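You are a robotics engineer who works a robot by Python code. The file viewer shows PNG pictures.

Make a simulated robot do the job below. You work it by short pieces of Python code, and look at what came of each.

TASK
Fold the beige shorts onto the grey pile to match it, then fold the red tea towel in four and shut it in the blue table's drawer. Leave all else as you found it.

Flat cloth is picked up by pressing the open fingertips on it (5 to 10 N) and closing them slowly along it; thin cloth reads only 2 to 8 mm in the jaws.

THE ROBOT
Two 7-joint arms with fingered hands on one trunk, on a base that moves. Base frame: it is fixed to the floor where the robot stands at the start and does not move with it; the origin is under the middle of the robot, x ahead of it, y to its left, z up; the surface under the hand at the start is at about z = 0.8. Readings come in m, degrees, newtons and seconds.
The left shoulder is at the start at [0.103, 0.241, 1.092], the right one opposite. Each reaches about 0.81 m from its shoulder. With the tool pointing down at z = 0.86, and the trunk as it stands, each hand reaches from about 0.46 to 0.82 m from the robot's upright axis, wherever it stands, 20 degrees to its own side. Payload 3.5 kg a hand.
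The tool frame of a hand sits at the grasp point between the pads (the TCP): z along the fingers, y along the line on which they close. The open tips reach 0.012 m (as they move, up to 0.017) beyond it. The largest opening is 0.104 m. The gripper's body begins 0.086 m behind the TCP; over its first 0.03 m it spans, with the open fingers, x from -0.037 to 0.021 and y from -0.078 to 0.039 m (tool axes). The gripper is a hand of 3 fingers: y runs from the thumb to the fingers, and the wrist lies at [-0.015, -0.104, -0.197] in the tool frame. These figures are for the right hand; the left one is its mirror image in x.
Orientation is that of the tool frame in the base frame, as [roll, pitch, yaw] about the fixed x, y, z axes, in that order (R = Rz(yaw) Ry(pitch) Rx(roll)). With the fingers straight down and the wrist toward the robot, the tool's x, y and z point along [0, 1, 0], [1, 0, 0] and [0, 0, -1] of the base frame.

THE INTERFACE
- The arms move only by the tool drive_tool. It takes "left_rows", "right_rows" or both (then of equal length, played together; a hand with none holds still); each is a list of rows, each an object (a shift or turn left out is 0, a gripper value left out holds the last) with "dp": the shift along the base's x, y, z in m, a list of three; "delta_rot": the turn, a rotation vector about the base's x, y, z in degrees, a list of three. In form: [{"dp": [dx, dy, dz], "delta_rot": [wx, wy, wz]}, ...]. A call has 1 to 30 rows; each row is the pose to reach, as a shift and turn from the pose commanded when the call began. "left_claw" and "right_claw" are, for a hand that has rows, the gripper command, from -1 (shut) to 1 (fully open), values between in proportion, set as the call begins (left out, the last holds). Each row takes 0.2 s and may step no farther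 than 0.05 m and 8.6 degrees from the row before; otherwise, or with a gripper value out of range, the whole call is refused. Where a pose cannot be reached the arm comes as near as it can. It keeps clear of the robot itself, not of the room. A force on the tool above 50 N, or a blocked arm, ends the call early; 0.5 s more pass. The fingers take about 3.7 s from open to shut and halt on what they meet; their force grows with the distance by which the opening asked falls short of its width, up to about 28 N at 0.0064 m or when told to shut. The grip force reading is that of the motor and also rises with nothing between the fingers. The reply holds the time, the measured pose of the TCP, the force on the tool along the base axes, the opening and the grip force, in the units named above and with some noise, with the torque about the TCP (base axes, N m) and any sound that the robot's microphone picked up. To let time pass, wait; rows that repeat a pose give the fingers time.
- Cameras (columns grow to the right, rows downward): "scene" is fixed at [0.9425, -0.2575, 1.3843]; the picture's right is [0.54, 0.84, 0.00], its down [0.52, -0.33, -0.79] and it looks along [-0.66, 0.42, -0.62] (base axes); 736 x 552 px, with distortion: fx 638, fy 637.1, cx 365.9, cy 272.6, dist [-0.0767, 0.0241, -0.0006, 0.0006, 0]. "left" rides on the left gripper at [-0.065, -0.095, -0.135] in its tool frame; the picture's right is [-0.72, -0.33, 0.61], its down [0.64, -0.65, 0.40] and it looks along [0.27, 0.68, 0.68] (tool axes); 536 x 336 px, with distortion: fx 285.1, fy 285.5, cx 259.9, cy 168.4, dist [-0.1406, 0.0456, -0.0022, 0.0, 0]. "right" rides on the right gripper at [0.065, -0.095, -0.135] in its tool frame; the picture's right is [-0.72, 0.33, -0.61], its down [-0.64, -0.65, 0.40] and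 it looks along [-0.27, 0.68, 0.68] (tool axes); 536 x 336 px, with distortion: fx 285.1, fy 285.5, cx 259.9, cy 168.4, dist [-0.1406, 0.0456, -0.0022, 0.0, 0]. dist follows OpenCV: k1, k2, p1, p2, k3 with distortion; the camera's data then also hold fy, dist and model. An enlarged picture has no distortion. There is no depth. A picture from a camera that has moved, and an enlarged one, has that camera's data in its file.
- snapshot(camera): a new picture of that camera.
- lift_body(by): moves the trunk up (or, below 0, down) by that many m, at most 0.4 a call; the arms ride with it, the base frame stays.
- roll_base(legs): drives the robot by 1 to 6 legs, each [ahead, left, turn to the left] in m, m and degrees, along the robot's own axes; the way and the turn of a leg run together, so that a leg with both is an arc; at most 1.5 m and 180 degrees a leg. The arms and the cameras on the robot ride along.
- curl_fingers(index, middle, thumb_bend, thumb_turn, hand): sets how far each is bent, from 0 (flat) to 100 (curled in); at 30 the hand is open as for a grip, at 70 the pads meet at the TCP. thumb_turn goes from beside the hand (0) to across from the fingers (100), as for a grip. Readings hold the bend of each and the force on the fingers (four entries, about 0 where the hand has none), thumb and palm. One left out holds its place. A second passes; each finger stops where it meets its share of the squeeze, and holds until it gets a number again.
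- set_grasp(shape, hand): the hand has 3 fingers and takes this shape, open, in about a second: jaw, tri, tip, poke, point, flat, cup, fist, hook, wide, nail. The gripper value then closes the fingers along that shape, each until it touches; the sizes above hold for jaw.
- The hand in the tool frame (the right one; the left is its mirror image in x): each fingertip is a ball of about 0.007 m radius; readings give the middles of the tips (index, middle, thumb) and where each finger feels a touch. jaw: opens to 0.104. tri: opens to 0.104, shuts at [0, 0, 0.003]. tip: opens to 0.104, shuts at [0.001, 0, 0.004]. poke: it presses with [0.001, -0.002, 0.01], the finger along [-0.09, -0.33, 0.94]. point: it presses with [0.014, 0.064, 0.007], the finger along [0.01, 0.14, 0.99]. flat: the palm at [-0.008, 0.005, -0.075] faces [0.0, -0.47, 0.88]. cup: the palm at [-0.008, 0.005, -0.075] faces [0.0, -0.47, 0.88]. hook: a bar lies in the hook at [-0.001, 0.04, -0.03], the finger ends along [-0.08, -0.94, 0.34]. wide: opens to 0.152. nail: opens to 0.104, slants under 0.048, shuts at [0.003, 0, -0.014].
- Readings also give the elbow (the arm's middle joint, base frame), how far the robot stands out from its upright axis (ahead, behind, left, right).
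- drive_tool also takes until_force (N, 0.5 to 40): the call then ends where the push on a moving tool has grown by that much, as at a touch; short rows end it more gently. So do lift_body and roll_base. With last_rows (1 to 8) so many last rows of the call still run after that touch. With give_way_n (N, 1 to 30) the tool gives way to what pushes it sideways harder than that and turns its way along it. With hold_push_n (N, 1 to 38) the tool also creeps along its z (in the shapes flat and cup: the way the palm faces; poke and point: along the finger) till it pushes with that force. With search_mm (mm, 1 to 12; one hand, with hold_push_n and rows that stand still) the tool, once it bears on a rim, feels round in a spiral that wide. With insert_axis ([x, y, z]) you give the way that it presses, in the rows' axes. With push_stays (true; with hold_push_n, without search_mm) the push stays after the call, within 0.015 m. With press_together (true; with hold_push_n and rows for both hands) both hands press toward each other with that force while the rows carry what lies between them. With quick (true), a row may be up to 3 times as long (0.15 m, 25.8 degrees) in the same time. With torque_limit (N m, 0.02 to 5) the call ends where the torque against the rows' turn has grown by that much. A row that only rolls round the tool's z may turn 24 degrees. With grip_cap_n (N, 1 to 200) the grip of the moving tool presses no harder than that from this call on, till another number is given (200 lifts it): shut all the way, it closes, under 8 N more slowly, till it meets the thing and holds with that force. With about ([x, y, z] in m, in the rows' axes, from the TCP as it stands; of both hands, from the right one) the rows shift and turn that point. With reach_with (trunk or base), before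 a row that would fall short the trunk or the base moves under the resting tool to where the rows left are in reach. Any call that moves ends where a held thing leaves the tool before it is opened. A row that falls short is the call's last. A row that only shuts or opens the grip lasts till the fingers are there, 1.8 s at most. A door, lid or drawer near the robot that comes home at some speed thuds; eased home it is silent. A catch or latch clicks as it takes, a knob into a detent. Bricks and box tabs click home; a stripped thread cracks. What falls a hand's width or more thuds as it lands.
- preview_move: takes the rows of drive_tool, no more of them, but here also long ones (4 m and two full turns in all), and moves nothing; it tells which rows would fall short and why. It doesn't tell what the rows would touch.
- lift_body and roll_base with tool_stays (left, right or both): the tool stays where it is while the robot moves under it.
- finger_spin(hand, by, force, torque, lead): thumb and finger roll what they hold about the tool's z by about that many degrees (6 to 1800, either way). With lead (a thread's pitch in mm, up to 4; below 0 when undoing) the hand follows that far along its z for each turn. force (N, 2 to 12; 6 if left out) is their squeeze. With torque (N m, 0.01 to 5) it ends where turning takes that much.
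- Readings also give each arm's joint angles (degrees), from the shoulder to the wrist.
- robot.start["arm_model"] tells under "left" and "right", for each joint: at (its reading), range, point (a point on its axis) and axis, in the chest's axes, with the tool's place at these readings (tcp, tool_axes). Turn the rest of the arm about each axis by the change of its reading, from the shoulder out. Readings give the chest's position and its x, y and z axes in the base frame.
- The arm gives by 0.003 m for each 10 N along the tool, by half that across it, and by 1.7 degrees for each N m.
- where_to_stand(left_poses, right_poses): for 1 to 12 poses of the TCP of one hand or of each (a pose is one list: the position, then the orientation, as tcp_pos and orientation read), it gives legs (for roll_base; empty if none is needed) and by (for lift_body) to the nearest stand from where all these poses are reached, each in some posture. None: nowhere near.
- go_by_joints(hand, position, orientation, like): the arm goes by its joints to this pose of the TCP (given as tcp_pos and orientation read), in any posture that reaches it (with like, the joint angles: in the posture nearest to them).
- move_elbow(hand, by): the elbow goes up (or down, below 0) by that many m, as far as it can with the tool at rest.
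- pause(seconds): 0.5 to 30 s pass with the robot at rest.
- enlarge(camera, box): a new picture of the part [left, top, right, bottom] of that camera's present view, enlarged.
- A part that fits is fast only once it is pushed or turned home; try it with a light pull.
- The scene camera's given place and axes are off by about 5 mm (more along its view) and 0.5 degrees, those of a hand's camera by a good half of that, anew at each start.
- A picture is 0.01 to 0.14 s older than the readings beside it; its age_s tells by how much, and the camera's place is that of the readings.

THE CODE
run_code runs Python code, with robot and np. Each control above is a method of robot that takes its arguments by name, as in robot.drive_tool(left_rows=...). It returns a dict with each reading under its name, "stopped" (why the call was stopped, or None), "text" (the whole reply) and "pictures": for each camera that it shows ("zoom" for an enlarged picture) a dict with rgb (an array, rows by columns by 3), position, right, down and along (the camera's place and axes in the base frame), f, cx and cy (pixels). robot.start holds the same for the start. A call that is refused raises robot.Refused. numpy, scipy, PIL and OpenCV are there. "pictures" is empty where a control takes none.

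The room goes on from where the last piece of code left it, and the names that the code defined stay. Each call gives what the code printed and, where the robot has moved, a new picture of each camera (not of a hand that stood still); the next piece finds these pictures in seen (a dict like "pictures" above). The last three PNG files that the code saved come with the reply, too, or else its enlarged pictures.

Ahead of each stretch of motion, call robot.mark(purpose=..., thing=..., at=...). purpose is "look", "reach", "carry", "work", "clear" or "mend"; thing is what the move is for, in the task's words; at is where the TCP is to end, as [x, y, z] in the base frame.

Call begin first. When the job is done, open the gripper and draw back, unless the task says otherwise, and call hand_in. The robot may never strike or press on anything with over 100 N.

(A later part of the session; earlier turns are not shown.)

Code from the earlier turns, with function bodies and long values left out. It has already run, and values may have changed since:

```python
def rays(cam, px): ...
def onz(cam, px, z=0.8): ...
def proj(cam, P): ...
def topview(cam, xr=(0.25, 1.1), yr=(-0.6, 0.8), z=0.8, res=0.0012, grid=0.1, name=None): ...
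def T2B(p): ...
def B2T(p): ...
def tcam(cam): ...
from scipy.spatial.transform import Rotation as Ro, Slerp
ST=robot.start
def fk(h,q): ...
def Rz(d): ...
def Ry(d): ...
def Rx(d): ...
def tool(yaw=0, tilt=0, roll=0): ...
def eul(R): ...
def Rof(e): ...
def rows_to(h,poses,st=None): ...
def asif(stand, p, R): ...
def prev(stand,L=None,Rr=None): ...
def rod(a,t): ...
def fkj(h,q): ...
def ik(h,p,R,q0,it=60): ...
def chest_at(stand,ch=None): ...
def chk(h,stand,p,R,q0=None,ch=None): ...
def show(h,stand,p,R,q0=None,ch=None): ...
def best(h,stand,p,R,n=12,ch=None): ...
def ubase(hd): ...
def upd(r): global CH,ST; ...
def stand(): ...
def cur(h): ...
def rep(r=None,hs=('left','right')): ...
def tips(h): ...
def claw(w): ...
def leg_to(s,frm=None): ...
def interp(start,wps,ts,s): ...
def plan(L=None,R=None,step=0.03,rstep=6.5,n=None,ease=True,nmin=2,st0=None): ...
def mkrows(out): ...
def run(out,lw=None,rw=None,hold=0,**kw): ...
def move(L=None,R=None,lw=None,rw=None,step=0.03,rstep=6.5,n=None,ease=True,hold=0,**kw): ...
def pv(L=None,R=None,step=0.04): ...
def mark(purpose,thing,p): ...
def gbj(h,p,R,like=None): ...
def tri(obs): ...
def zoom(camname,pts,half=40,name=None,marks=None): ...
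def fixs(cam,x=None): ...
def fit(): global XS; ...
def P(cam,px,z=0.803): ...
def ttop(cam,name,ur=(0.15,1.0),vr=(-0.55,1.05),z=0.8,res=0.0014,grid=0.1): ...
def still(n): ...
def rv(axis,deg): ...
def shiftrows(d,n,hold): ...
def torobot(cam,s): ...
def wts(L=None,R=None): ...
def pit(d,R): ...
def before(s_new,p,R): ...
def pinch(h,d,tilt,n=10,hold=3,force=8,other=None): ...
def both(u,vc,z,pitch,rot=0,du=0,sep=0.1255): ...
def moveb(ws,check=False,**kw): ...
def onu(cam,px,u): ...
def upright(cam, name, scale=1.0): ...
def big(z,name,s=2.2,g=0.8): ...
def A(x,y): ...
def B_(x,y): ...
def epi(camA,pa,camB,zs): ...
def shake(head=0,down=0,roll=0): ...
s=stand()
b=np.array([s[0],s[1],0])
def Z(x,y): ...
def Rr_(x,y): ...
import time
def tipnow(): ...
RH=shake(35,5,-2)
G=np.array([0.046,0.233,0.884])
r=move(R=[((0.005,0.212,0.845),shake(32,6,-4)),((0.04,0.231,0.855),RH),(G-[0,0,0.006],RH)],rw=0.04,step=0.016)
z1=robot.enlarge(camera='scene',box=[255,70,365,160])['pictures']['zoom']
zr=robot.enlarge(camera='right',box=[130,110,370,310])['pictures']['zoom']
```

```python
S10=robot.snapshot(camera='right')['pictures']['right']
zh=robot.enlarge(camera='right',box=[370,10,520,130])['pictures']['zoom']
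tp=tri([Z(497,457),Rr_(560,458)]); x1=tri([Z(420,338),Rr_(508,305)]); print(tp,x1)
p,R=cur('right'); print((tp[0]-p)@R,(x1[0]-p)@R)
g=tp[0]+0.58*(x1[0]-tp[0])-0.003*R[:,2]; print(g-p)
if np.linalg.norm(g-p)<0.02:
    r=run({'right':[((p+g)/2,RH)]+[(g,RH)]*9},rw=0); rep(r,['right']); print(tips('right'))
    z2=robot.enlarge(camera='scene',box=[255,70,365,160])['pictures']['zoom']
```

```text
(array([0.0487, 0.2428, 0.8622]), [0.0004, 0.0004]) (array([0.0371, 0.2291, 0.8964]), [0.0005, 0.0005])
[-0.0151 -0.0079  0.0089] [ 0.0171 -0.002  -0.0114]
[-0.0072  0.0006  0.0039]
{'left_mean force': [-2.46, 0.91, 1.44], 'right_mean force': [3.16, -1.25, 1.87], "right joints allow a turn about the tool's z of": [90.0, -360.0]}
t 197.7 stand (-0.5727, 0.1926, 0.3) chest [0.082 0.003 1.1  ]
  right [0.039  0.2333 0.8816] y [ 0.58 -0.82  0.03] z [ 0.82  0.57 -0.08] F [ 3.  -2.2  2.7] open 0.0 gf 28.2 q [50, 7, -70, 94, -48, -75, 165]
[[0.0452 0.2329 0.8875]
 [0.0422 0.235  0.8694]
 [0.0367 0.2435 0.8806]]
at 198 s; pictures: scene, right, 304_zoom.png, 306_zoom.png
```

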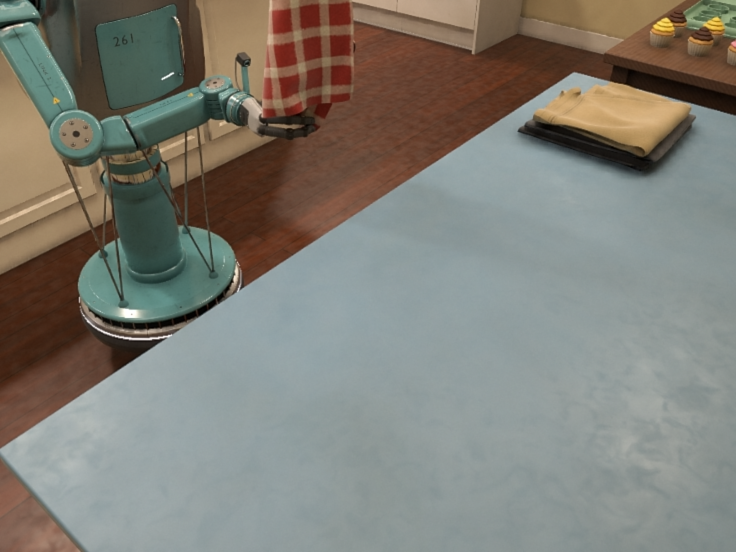

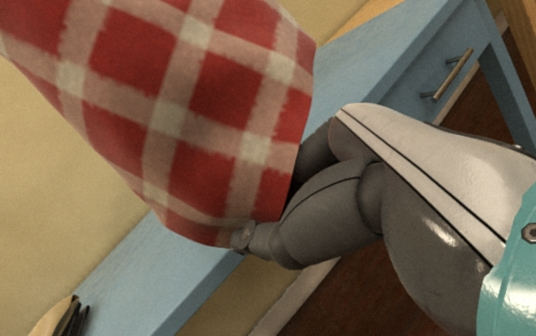

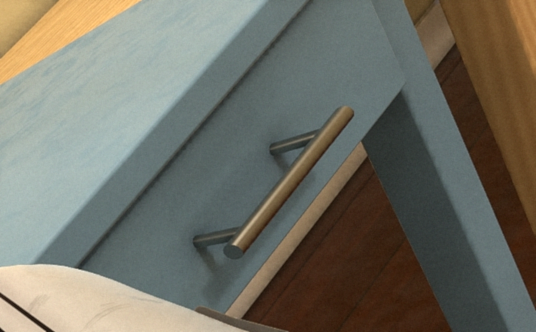

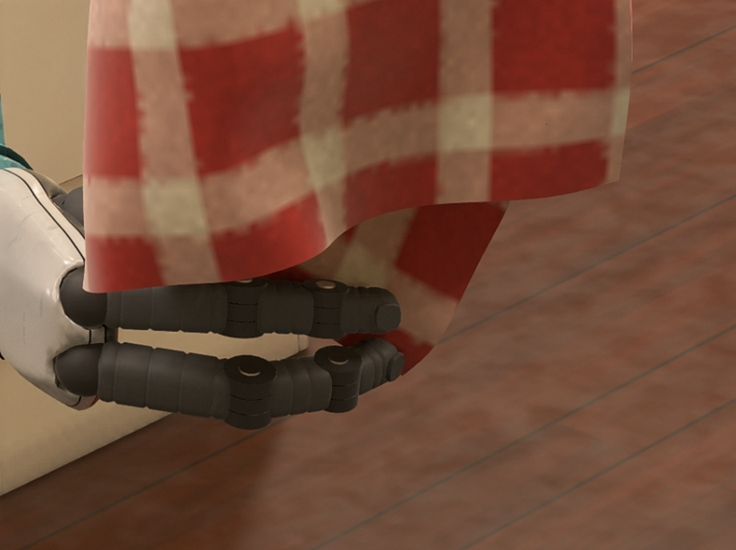

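```python
mark('work','red tea towel',(0.07,-0.08,1.15))
Lw=[(b+[0.65,0.20,1.36],pit(50,tool(-42,2))),(b+[0.64,0.29,1.15],pit(32,tool(-42,2)))]
Rw=[(b+[0.62,-0.15,0.98],Ro.from_matrix([RH,pit(40,tool(25))]).mean().as_matrix()),(b+[0.64,-0.27,1.15],pit(40,tool(25)))]
out=plan(Lw,Rw,step=0.03); print([round(float(np.linalg.norm(a[0]-c[0])),3) for a,c in zip(out['left'],out['right'])])
pv(Lw,Rw)
r=run(out); rep(r)
```

```text
[0.588, 0.575, 0.562, 0.55, 0.54, 0.532, 0.526, 0.522, 0.519, 0.516, 0.515, 0.515, 0.516, 0.52, 0.526, 0.534, 0.545, 0.555, 0.56]
19 every row is in reach
{"left joints allow a turn about the tool's z of": [90.0, -200.0], "right joints allow a turn about the tool's z of": [150.0, -170.0]}
t 202.3 stand (-0.5727, 0.1926, 0.3) chest [0.081 0.002 1.101]
  left [0.0675 0.4825 1.1502] y [ 0.62 -0.66  0.42] z [ 0.55 -0.02 -0.84] F [-1.  -0.1  1.2] open 0.0 gf 28.4 q [103, 58, -55, 94, 83, -60, -14]
  right [ 0.0677 -0.0774  1.1507] y [0.69 0.42 0.59] z [ 0.65  0.01 -0.76] F [ 2.  -1.   0.2] open 0.0 gf 28.0 q [117, 65, -79, 109, 60, -47, 26]
at 202 s; pictures: scene, right, left
```

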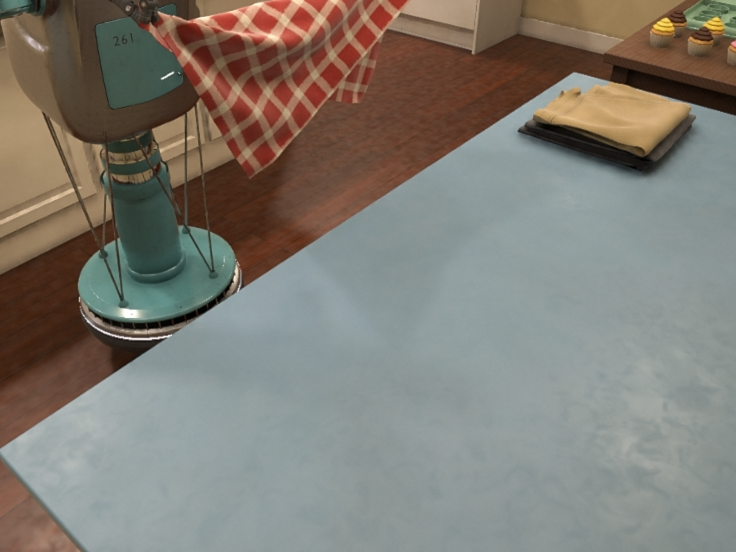

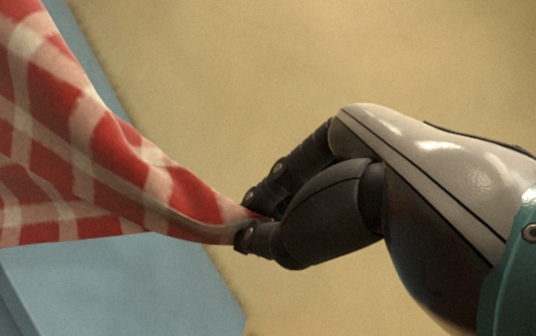

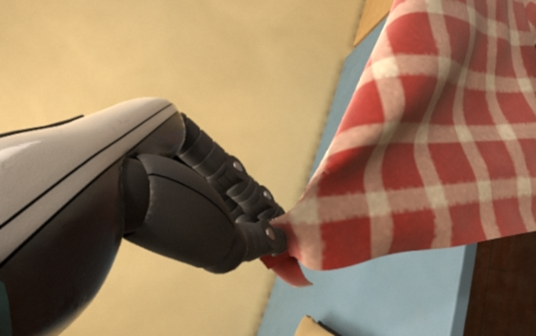

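```python
mark('work','red tea towel',(0.66,0.55,0.87))
Lw=[(b+[0.72,0.285,0.93],pit(18,tool(-42,2)))]; Rw=[(b+[0.72,-0.275,0.93],pit(22,tool(25)))]
pv(Lw,Rw)
r=move(L=Lw,R=Rw,step=0.03); rep(r)
r=upd(robot.roll_base(legs=[leg_to((-0.06,0.24,0))])); rep(r)
```

```text
8 every row is in reach
{"left joints allow a turn about the tool's z of": [40.0, -150.0], "right joints allow a turn about the tool's z of": [140.0, 0.0]}
t 205.2 stand (-0.5727, 0.1926, 0.3) chest [0.081 0.002 1.1  ]
  left [0.1481 0.4777 0.9295] y [ 0.69 -0.67  0.26] z [ 0.34 -0.02 -0.94] F [-1.  -0.1  0.9] open 0.0 gf 28.6 q [88, 46, -63, 70, 86, -48, -30]
  right [ 0.148  -0.0822  0.9291] y [0.84 0.43 0.34] z [ 0.37 -0.01 -0.93] F [ 0.9 -0.5  0.4] open 0.0 gf 28.1 q [102, 51, -92, 83, 67, -33, 16]
t 208.5 stand (-0.068, 0.2439, -0.5) chest [ 0.084 -0.005  1.1  ]
  left [0.6584 0.512  0.9296] y [ 0.69 -0.68  0.26] z [ 0.34 -0.03 -0.94] F [-0.8 -0.6  0.6] open 0.0 gf 28.0 q [88, 46, -63, 70, 86, -48, -29]
  right [ 0.6512 -0.0478  0.9293] y [0.85 0.42 0.34] z [ 0.37 -0.01 -0.93] F [ 1.3 -0.8  0. ] open 0.0 gf 27.7 q [102, 51, -92, 83, 67, -33, 16]
at 209 s; pictures: scene, right, left
```

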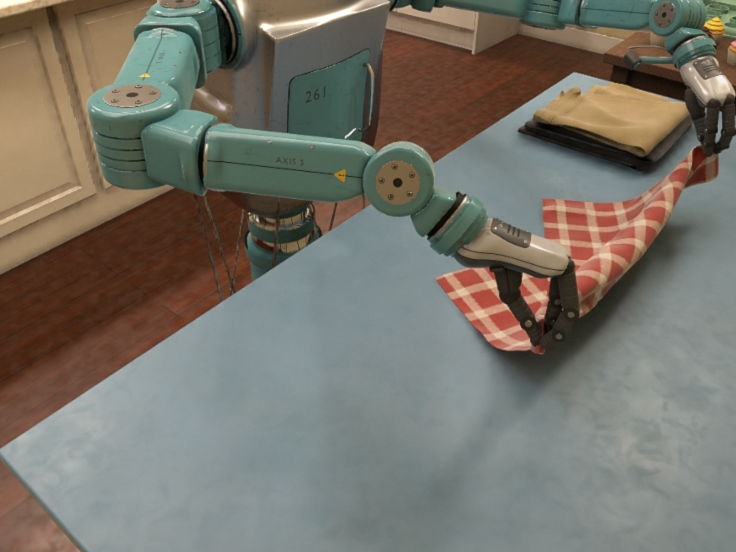

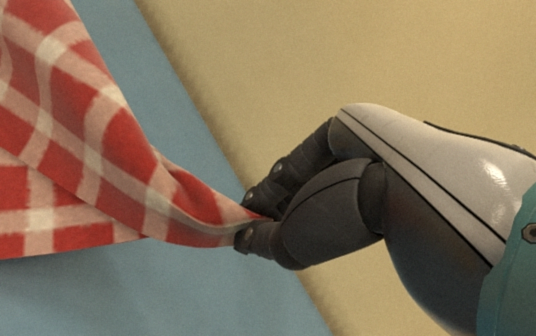

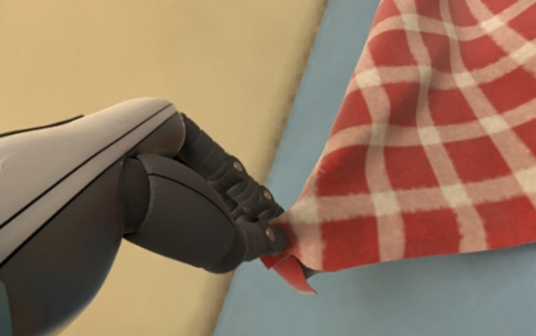

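```python
mark('clear','red tea towel',(0.62,0.47,0.9))
r=move(L=[((0.665,0.495,0.85),pit(10,tool(-42,2)))],R=[((0.665,-0.04,0.885),pit(18,tool(25)))],n=5)
r=move(L=[((0.665,0.50,0.865),pit(10,tool(-42,2)))],lw=0.04,n=6)
f=robot.snapshot(camera='scene')['pictures']['scene']
z1=robot.enlarge(camera='scene',box=[400,150,736,400])['pictures']['zoom']
ttop(z1,'a.png',ur=(0.3,0.75),vr=(-0.1,0.6),z=0.803,res=0.0007,grid=0.05); big(z1,'b.png',1.2); rep(r)
```

```text
{"left joints allow a turn about the tool's z of": [20.0, -130.0]}
t 212.6 stand (-0.0677, 0.2439, -0.5) chest [ 0.084 -0.005  1.1  ]
  left [0.6647 0.499  0.8655] y [ 0.72 -0.67  0.17] z [ 0.2  -0.03 -0.98] F [-0.6 -0.   0.4] open 0.04 gf 0.1 q [85, 38, -63, 58, 87, -51, -33]
  right [ 0.6649 -0.04    0.8853] y [0.86 0.43 0.28] z [ 0.32 -0.   -0.95] F [ 0.9 -0.4  0.7] open 0.0 gf 27.9 q [98, 46, -92, 74, 74, -31, 9]
at 213 s; pictures: scene, right, left, a.png, b.png
```

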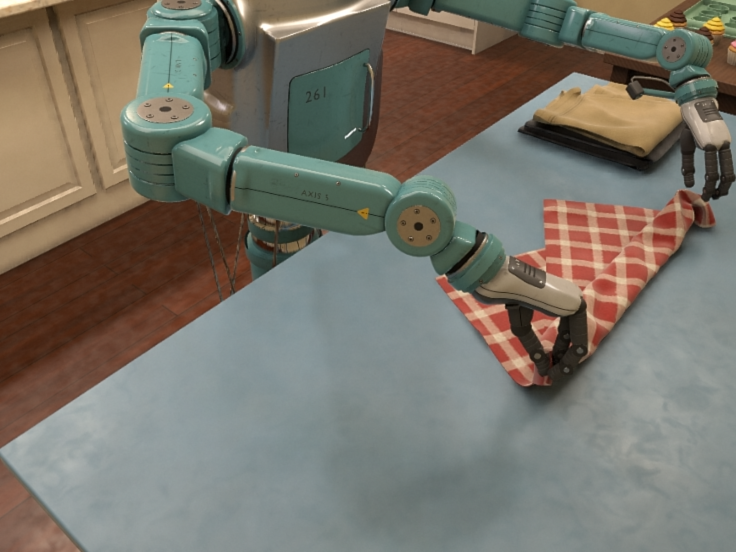

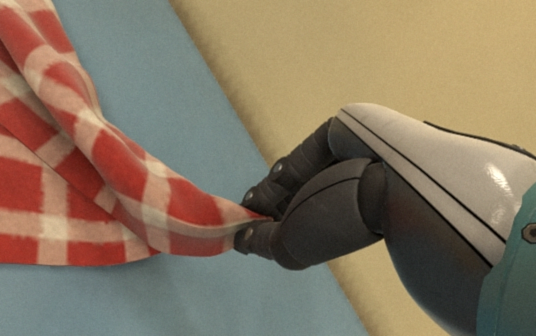

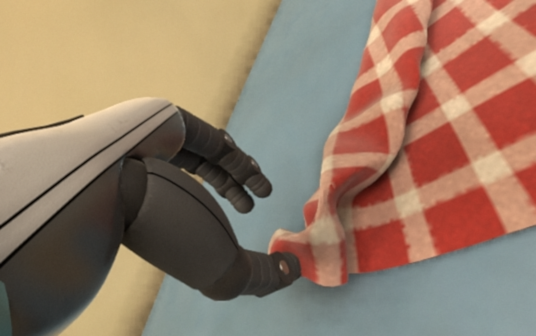

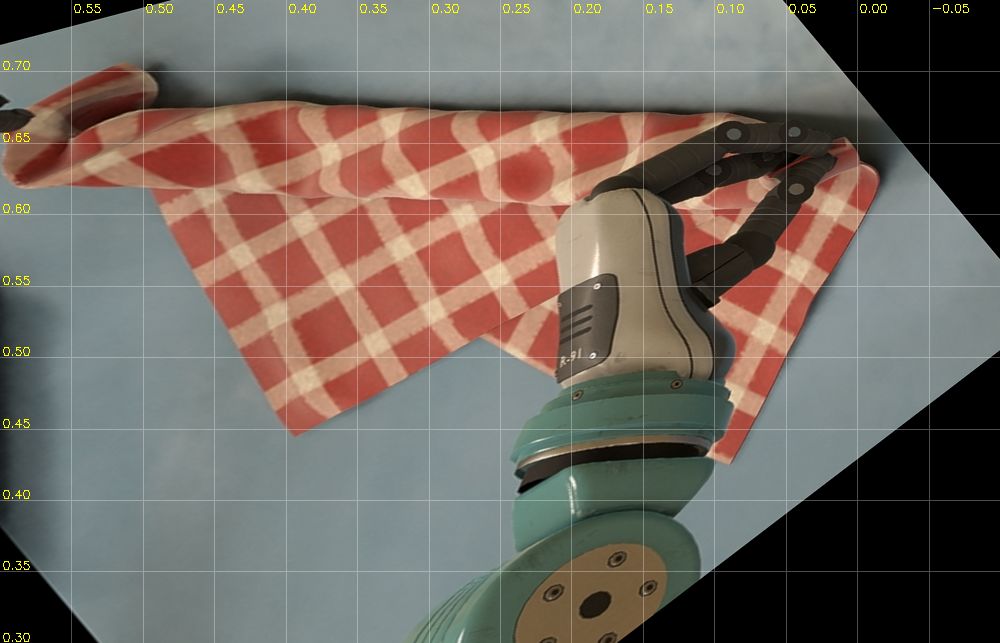

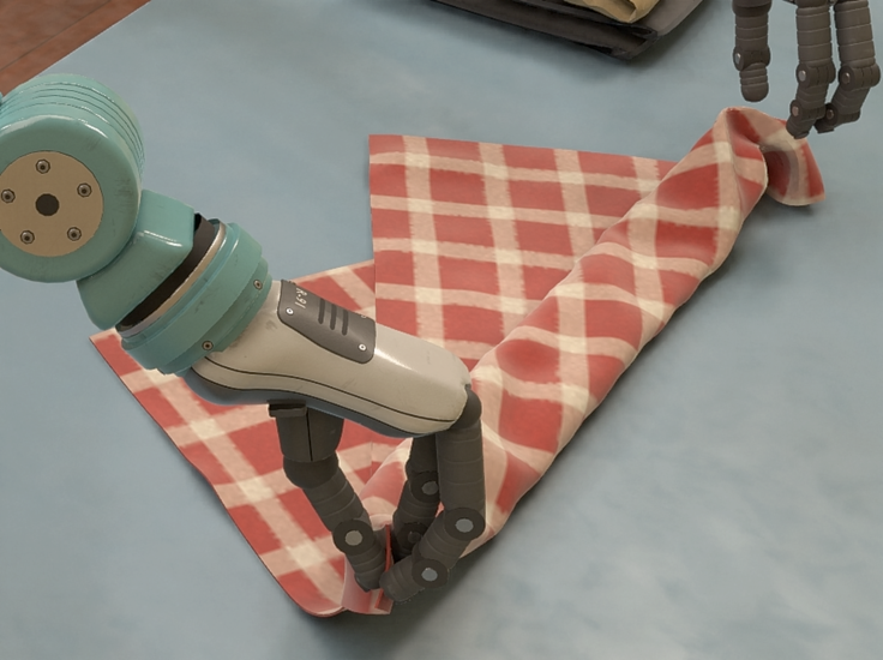

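```python
print(P(z1,[[90/1.2,337/1.2]],0.802))
s=stand(); tipC=np.array([0.425,0.091,0]); dd=np.array([np.cos(np.radians(14)),np.sin(np.radians(14)),0])
G3=tipC+dd*0.029+[0,0,0.817]; R3=tool(10,1.5)
show('left',s,G3,R3,ST['left_joint angles']); show('left',(-0.09,0.14,0),G3,R3,ST['left_joint angles'])
Lw=[((0.63,0.44,0.905),tool(-32,4)),((0.49,0.19,0.90),tool(-5,2)),(G3+[0,0.004,0.035],R3)]
pv(Lw+[(G3,R3)])
```

```text
[[0.4253 0.0908 0.802 ]]
l (-0.0677, 0.2439, -0.5) [0.45 0.1  0.82] err 0.000 mg 8 [ 88. -15. -90.  74.  37. -95.  98.] elb [0.31 0.37 1.02] wr [0.34 0.09 1.01]
l (-0.09, 0.14, 0) [0.45 0.1  0.82] err 0.000 mg 20 [ 89.   5. -90.  93.  37. -95.  97.] elb [0.31 0.37 1.02] wr [0.34 0.09 1.01]
15 every row is in reach
at 213 s; pictures: scene
```

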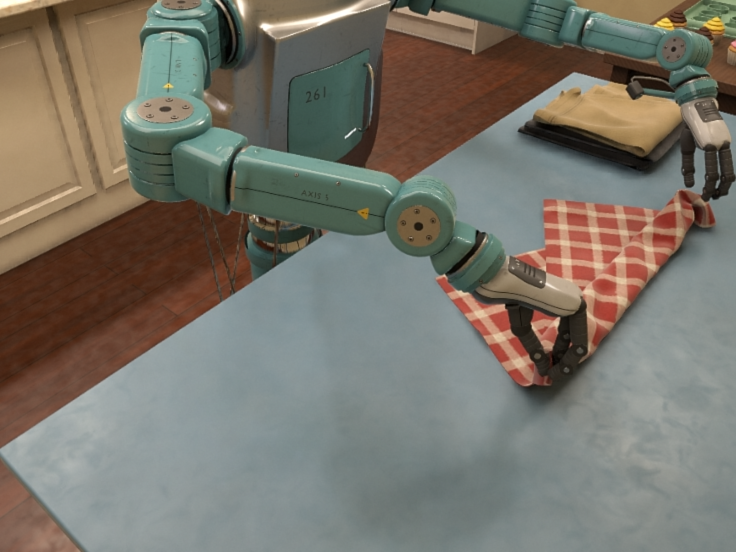

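```python
mark('reach','red tea towel',G3)
r=move(L=Lw,lw=0.028,step=0.035); rep(r,['left']); print(tips('left'))
zl=zoom('left',(0.44,0.095,0.802),120); ttop(zl,'a.png',ur=(0.40,0.52),vr=(0.02,0.16),z=0.802,res=0.00025,grid=0.01)
```

```text
{"left joints allow a turn about the tool's z of": [140.0, -20.0]}
t 216.3 stand (-0.0677, 0.2439, -0.5) chest [ 0.084 -0.004  1.099]
  left [0.4525 0.1021 0.8518] y [0.98 0.18 0.03] z [ 0.03  0.   -1.  ] F [0.3 0.3 0.9] open 0.0259 gf 0.1 q [95, -14, -90, 77, 44, -97, 99]
[[0.4746 0.1006 0.849 ]
 [0.4711 0.1166 0.8483]
 [0.4313 0.0986 0.848 ]]
at 216 s; pictures: scene, left, a.png
```

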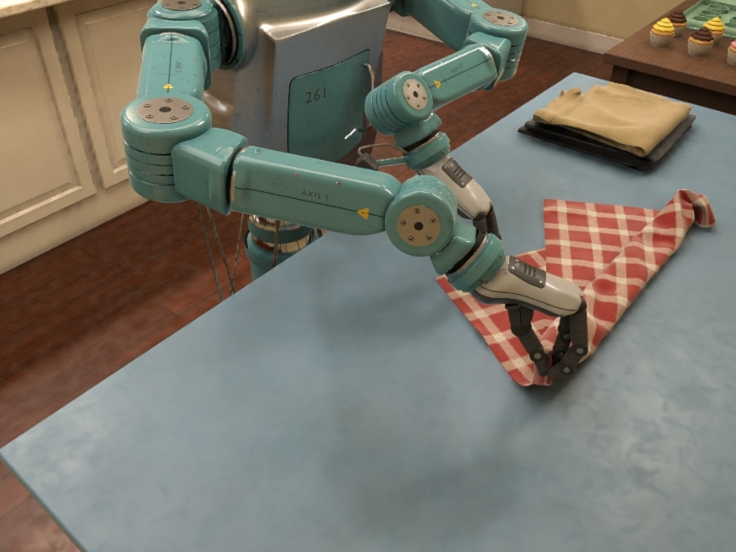

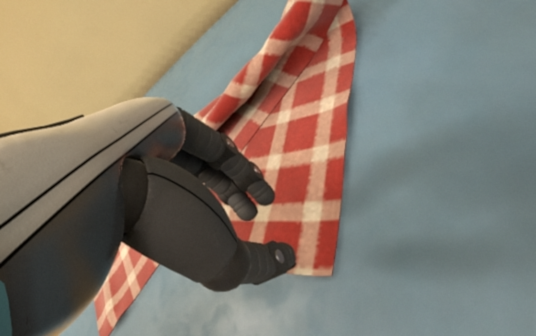

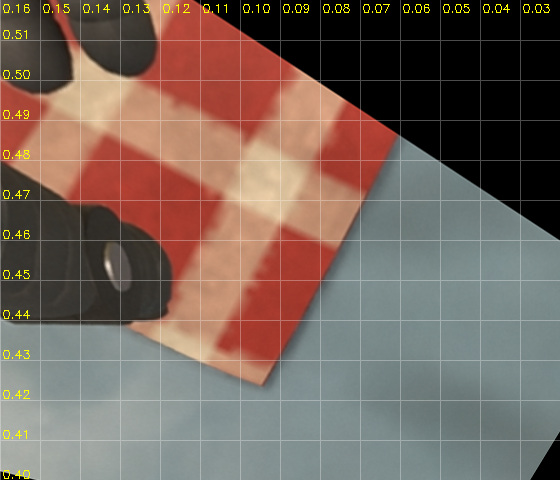

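```python
G3=np.array([0.4555,0.1005,0.817])
r=move(L=[(G3,R3)],n=3,ease=False)
r=upd(robot.drive_tool(left_rows=still(8),hold_push_n=7)); rep(r,['left']); print(tips('left'))
r=upd(robot.drive_tool(left_rows=pinch('left',[0,0,0],2,n=5,hold=3),left_claw=-1,hold_push_n=7)); rep(r,['left']); print(tips('left'))
zl=zoom('left',(0.45,0.1,0.81),110)
```

```text
{'left_mean force': [-0.59, 0.37, 5.32], 'left_touch': [None, None, [-0.0031, -0.0244, 0.012]], 'right_mean force': [0.83, 0.06, 0.1], "left joints allow a turn about the tool's z of": [130.0, -20.0]}
t 219.6 stand (-0.0677, 0.2439, -0.5) chest [ 0.083 -0.004  1.099]
  left [0.4559 0.1    0.8123] y [0.98 0.17 0.02] z [ 0.02  0.   -1.  ] F [-0.1  1.6  7. ] open 0.0281 gf 0.0 q [90, -14, -93, 74, 40, -93, 100]
[[0.478  0.0984 0.8094]
 [0.4746 0.1145 0.8087]
 [0.4347 0.0966 0.8086]]
{'left_mean force': [-0.79, -0.77, 5.52], 'right_mean force': [1.23, 0.03, 0.07], "left joints allow a turn about the tool's z of": [140.0, -20.0]}
t 221.8 stand (-0.0676, 0.2439, -0.5) chest [ 0.084 -0.005  1.099]
  left [0.4562 0.0996 0.8117] y [0.98 0.17 0.06] z [ 0.06  0.01 -1.  ] F [ 0.1 -1.   3.8] open 0.0 gf 27.7 q [90, -14, -94, 75, 38, -93, 101]
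[[0.4585 0.0936 0.8076]
 [0.4546 0.1108 0.8087]
 [0.4555 0.1014 0.8096]]
at 222 s; pictures: scene, left, 330_zoom.png
```

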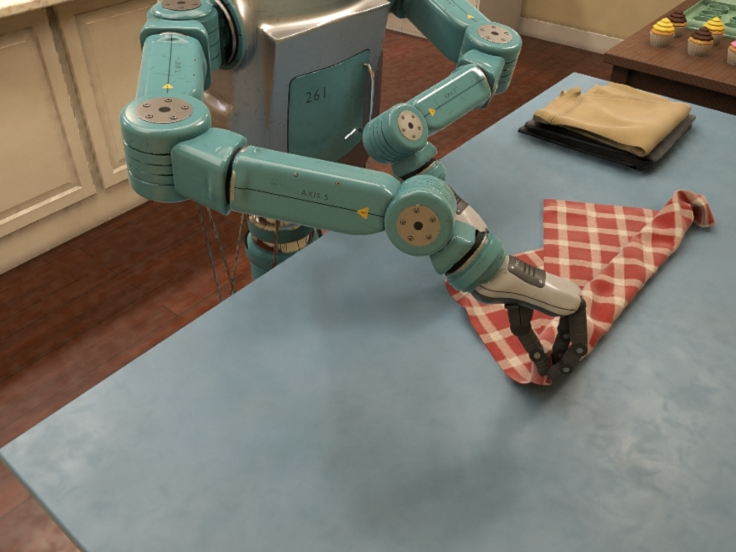

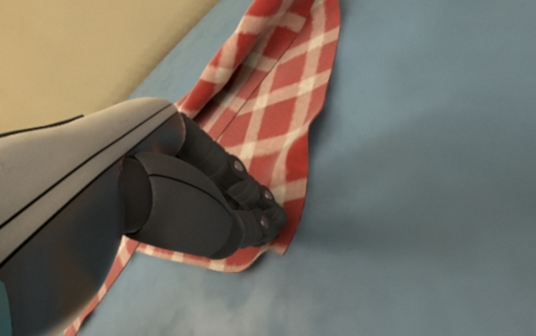

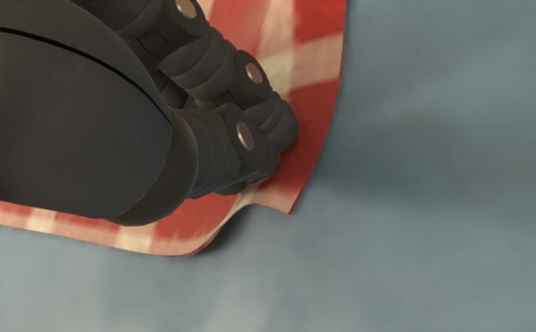

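```python
mark('mend','red tea towel',(0.46,0.10,0.815))
print(P(zl,[[290,213],[200,255]],0.803))
p,R=cur('left')
r=move(L=[(p+[0,0,0.02],R)],n=2,ease=False); rep(r,['left']); print(tips('left'))
zl=zoom('left',(0.44,0.095,0.802),130); ttop(zl,'a.png',ur=(0.39,0.52),vr=(0.02,0.18),z=0.803,res=0.00025,grid=0.01); big(zl,'b.png',1.5)
```

```text
[[0.4371 0.1006 0.803 ]
 [0.4381 0.1314 0.803 ]]
{"left joints allow a turn about the tool's z of": [140.0, -20.0]}
t 222.8 stand (-0.0677, 0.2439, -0.5) chest [ 0.084 -0.005  1.099]
  left [0.4558 0.1005 0.83  ] y [0.98 0.17 0.06] z [ 0.06  0.01 -1.  ] F [-0.3 -0.2  0.3] open 0.0 gf 25.0 q [92, -14, -92, 76, 40, -95, 100]
[[0.4608 0.0944 0.8253]
 [0.4548 0.1116 0.8262]
 [0.4536 0.1016 0.8279]]
at 223 s; pictures: scene, left, a.png, b.png
```

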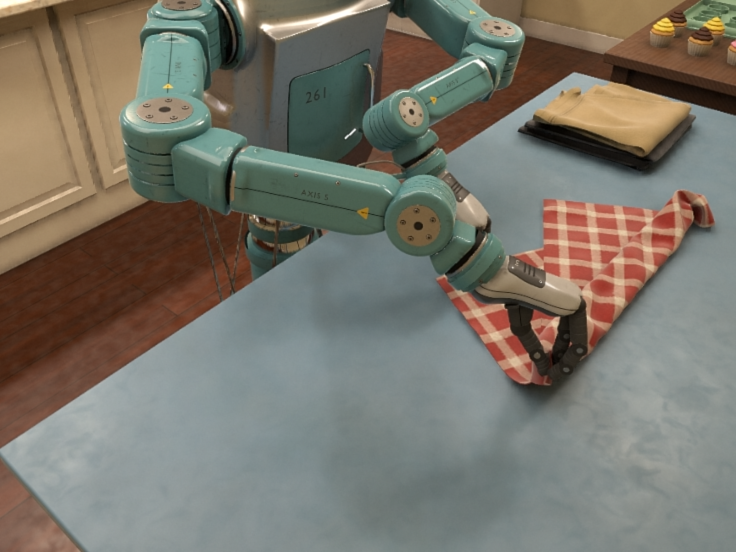

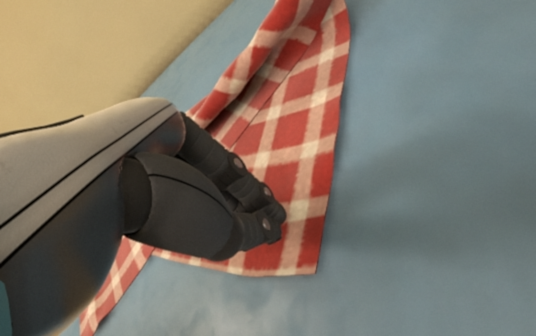

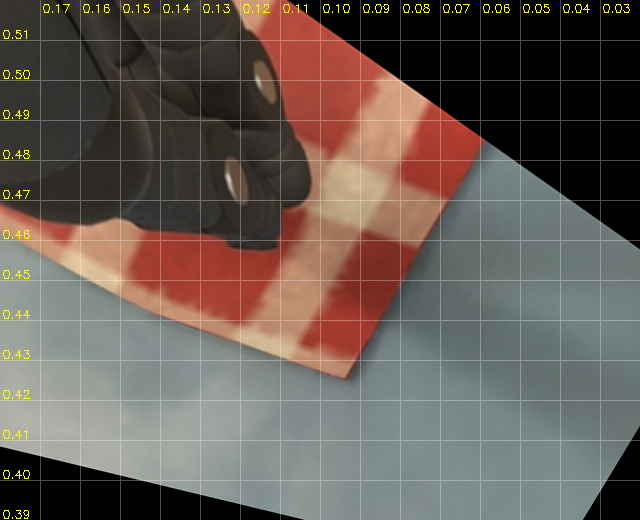

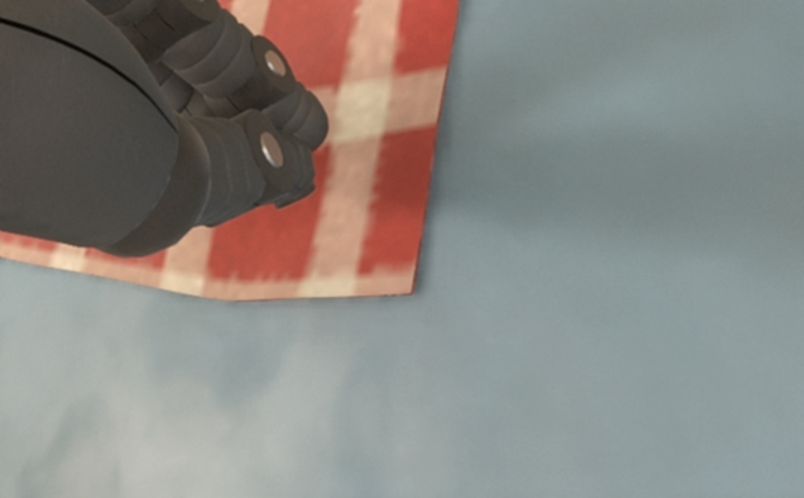

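```python
R3=tool(12,1.2); G3=np.array([0.465,0.1025,0.817])
r=move(L=[(G3+[0,0,0.012],R3)],lw=0.051,n=8); 
r=move(L=[(G3,R3)],n=2,ease=False)
r=upd(robot.drive_tool(left_rows=still(8),hold_push_n=8)); rep(r,['left']); print(tips('left'))
r=upd(robot.drive_tool(left_rows=pinch('left',[0.008,0.002,0],2,n=9,hold=3),left_claw=-1,hold_push_n=8)); rep(r,['left']); print(tips('left'))
zl=zoom('left',(0.47,0.1,0.81),130)
```

```text
{'left_mean force': [-0.21, 0.33, 6.24], 'right_mean force': [1.31, 0.05, 0.05], "left joints allow a turn about the tool's z of": [130.0, -10.0]}
t 227.7 stand (-0.0677, 0.2439, -0.5) chest [ 0.084 -0.004  1.099]
  left [0.4652 0.1019 0.812 ] y [0.98 0.21 0.01] z [ 0.01  0.01 -1.  ] F [-0.2  0.7  7.6] open 0.0511 gf 0.0 q [90, -15, -92, 70, 40, -93, 98]
[[0.4984 0.1041 0.8088]
 [0.4951 0.1202 0.8086]
 [0.4319 0.096  0.8084]]
{'left_mean force': [-0.69, -0.94, 7.11], 'left_touch': [None, None, [-0.0033, -0.0163, 0.0114]], 'right_mean force': [1.12, -0.12, 0.17], "left joints allow a turn about the tool's z of": [130.0, -10.0]}
t 230.7 stand (-0.0677, 0.2439, -0.5) chest [ 0.084 -0.004  1.099]
  left [0.4734 0.1036 0.8126] y [0.98 0.21 0.05] z [ 0.05  0.01 -1.  ] F [-0.2  0.3  6.7] open 0.0 gf 28.4 q [90, -15, -93, 70, 38, -93, 99]
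[[0.4763 0.0975 0.8086]
 [0.4694 0.1139 0.8098]
 [0.4621 0.1012 0.8087]]
at 231 s; pictures: scene, left, 341_zoom.png
```

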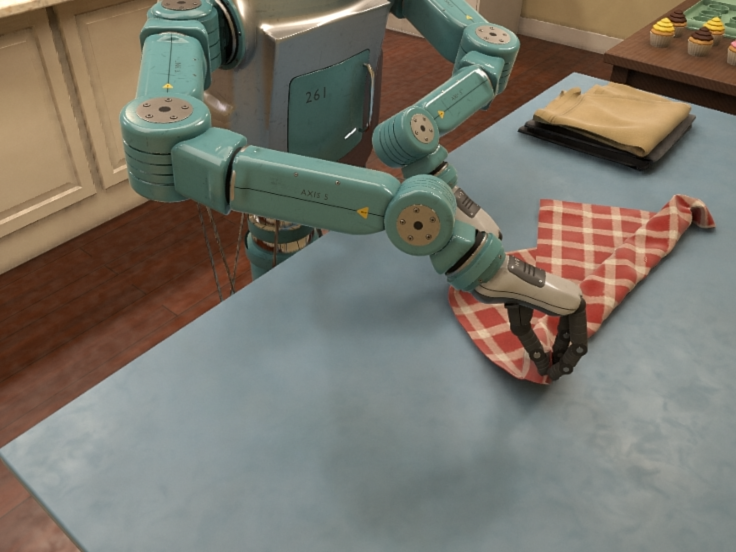

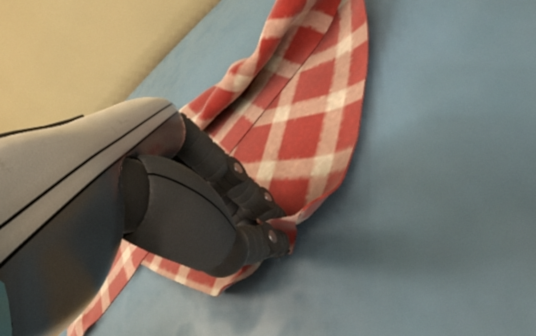

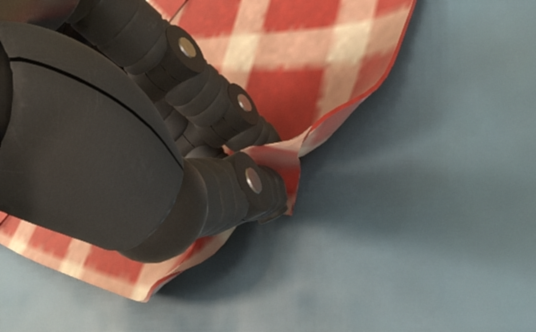

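```python
mark('work','red tea towel',(0.45,0.37,1.34))
Lw=[((0.478,0.125,0.87),tool(5,6)),((0.49,0.27,1.06),pit(25,tool(-20,2))),((0.46,0.372,1.345),pit(52,tool(-35,2)))]
Rw=[((0.655,-0.03,0.93),pit(20,tool(25))),((0.57,0.04,1.10),pit(32,tool(25))),((0.46,0.12,1.375),pit(55,tool(25)))]
out=plan(Lw,Rw,step=0.028); print([round(float(np.linalg.norm(a[0]-c[0])),3) for a,c in zip(out['left'],out['right'])])
pv(Lw,Rw)
r=run(out); rep(r)
```

```text
[0.248, 0.245, 0.243, 0.241, 0.239, 0.239, 0.239, 0.24, 0.242, 0.244, 0.246, 0.247, 0.248, 0.249, 0.25, 0.252, 0.253, 0.254, 0.255, 0.256, 0.256, 0.255, 0.254, 0.254]
18 every row is in reach
{"left joints allow a turn about the tool's z of": [170.0, -150.0], "right joints allow a turn about the tool's z of": [150.0, -120.0]}
t 236.3 stand (-0.0677, 0.2439, -0.5) chest [ 0.083 -0.005  1.101]
  left [0.4599 0.3725 1.3421] y [ 0.48 -0.57  0.67] z [ 0.81 -0.02 -0.59] F [-1.9  0.9  1.8] open 0.0 gf 27.8 q [136, 46, -64, 112, 64, -72, 28]
  right [0.4597 0.1202 1.3746] y [0.52 0.41 0.74] z [ 0.82 -0.   -0.58] F [ 2.1 -1.2  0.7] open 0.0 gf 28.2 q [145, 39, -71, 107, 59, -74, 42]
at 236 s; pictures: scene, right, left
```

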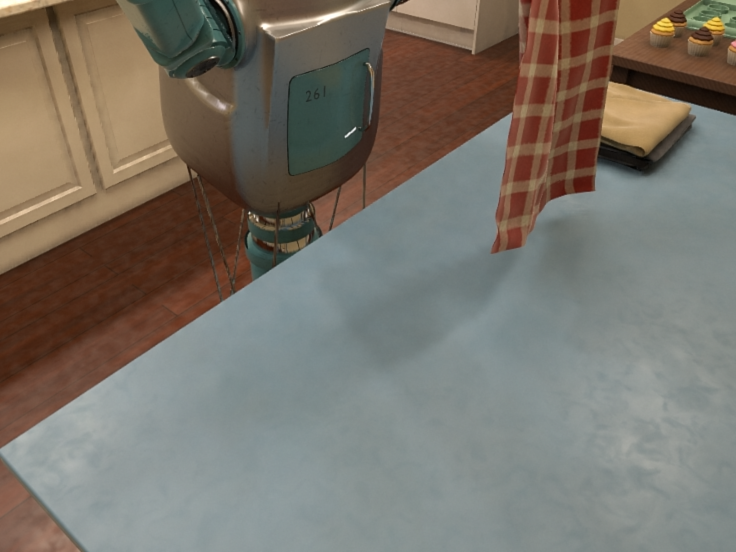

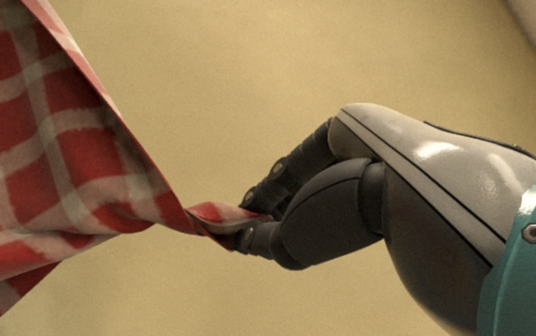

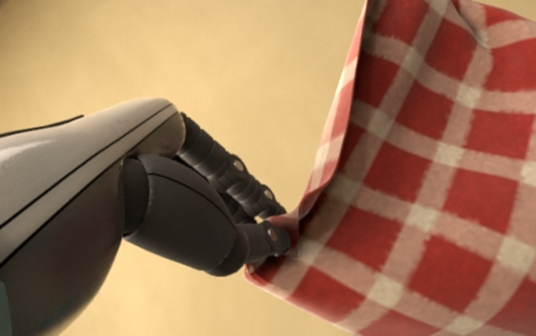

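```python
zr=robot.enlarge(camera='right',box=[100,140,300,290])['pictures']['zoom']; big(zr,'a.png',2.2)
f=robot.snapshot(camera='right')['pictures']['right']; upright(f,'b.png',1.5)
z1=robot.enlarge(camera='scene',box=[440,0,680,270])['pictures']['zoom']; big(z1,'c.png',1.3)
```

```text
at 241 s; pictures: a.png, b.png, c.png
```

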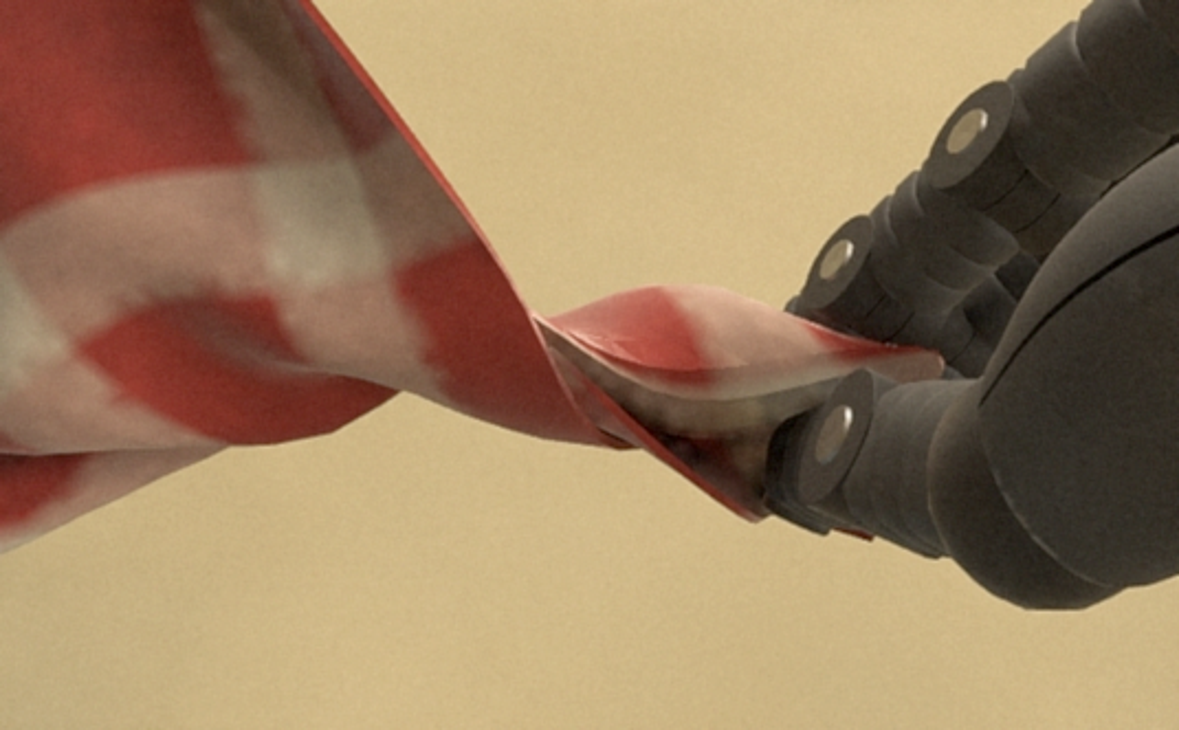

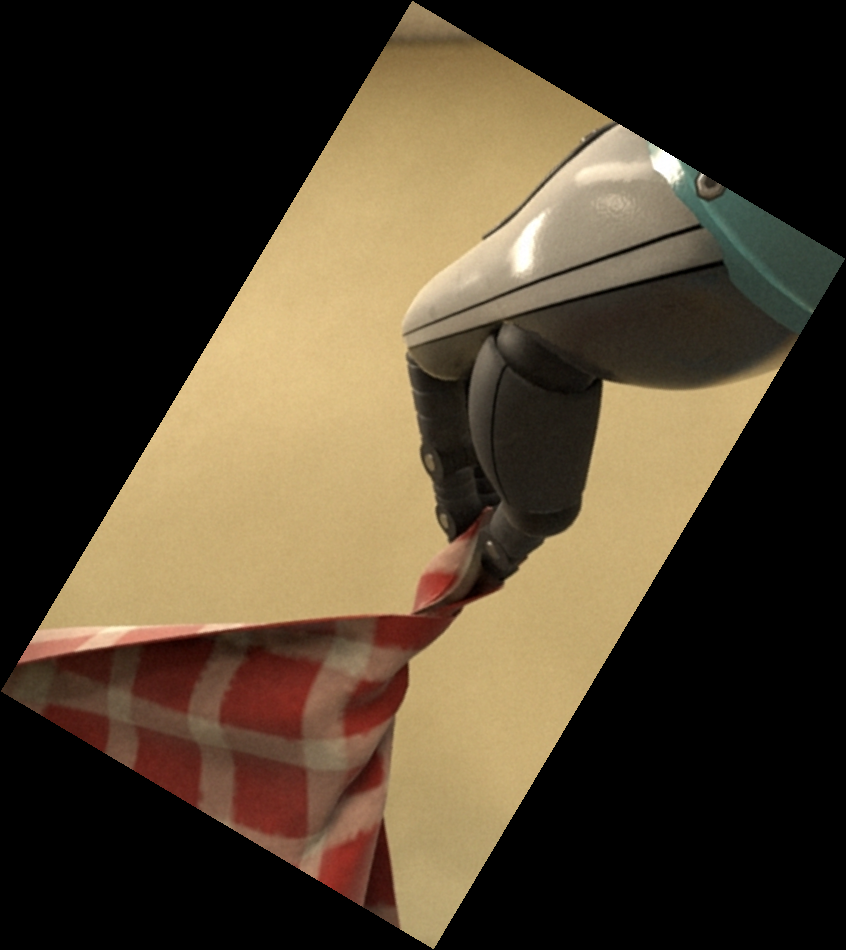

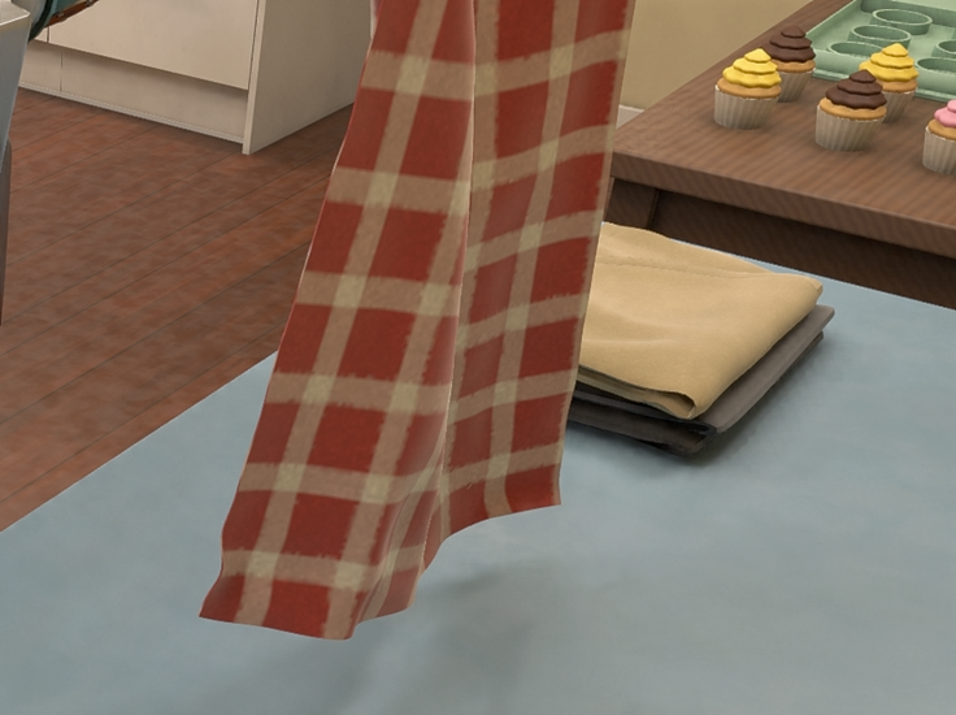

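```python
r=robot.snapshot(camera='scene'); sc=r['pictures']['scene']
from PIL import Image
Image.fromarray(sc['rgb']).resize((1472,1104),Image.LANCZOS).save('a.png')
print(stand(), cur('left')[0], cur('right')[0])
```

```text
(-0.0677, 0.2439, -0.5) [0.4599 0.3725 1.3421] [0.4597 0.1202 1.3746]
at 241 s; pictures: a.png
```

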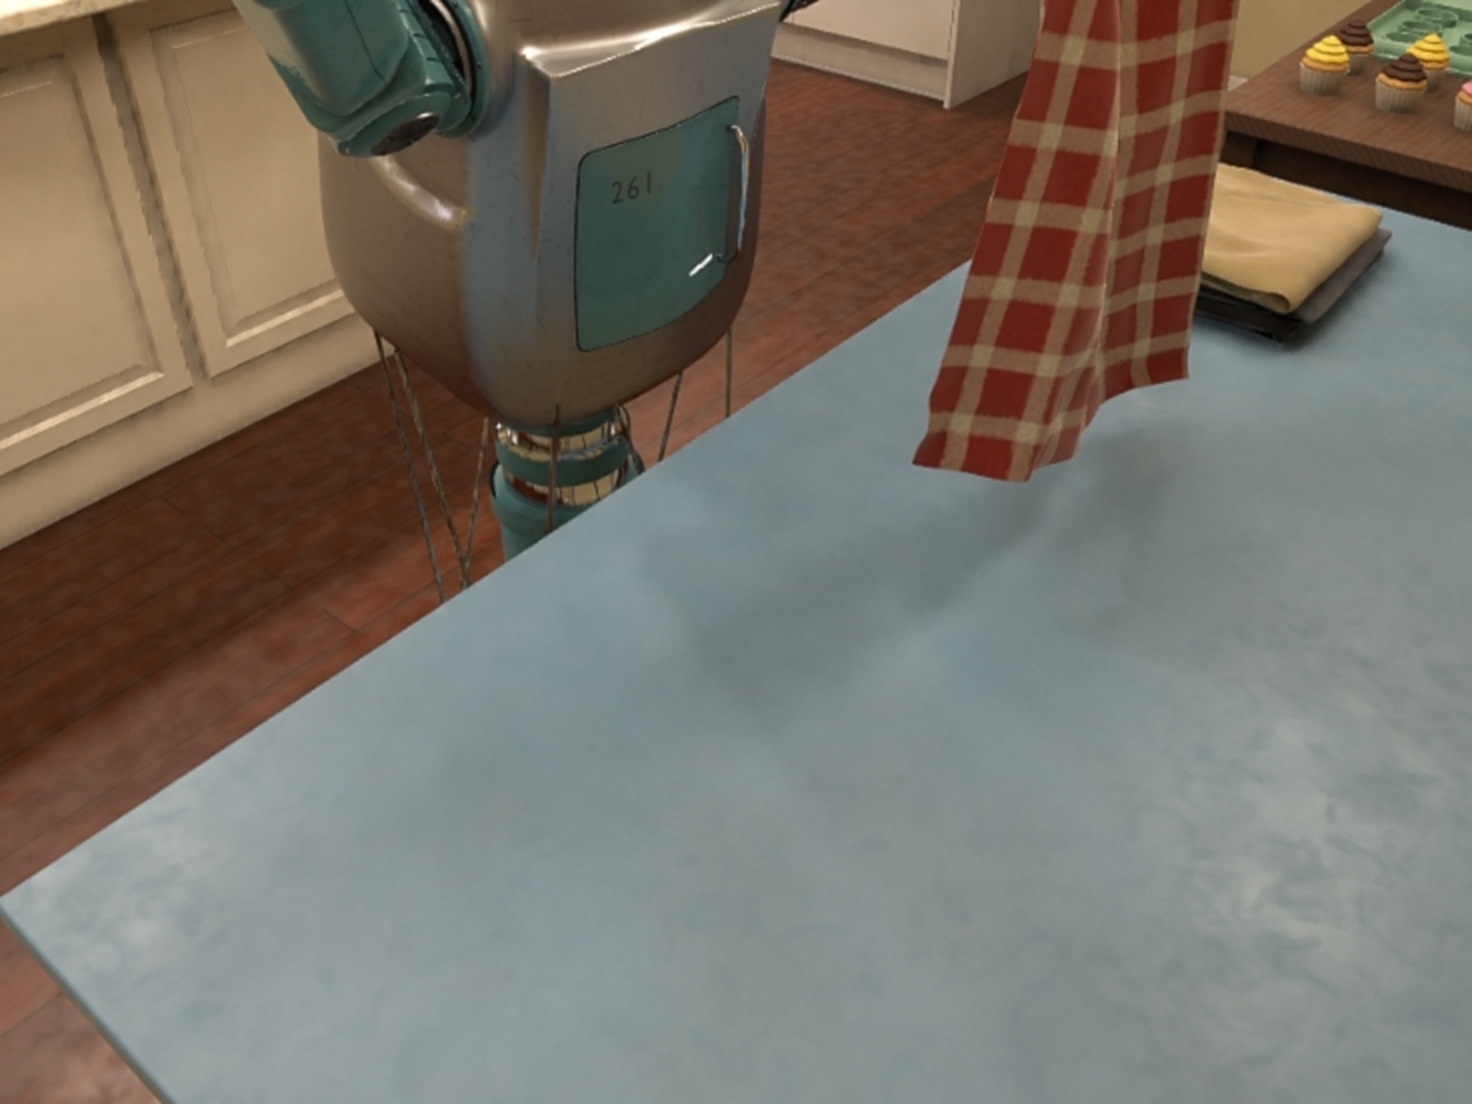

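```python
cl=robot.snapshot(camera='left')['pictures']['left']; cr=robot.snapshot(camera='right')['pictures']['right']
upright(cl,'l.png',2.0); upright(cr,'r.png',2.0)
rep()
```

```text
t 236.3 stand (-0.0677, 0.2439, -0.5) chest [ 0.083 -0.005  1.101]
  left [0.4599 0.3725 1.3421] y [ 0.48 -0.57  0.67] z [ 0.81 -0.02 -0.59] F [-1.9  0.9  1.8] open 0.0 gf 27.8 q [136, 46, -64, 112, 64, -72, 28]
  right [0.4597 0.1202 1.3746] y [0.52 0.41 0.74] z [ 0.82 -0.   -0.58] F [ 2.1 -1.2  0.7] open 0.0 gf 28.2 q [145, 39, -71, 107, 59, -74, 42]
at 241 s; pictures: l.png, r.png
```

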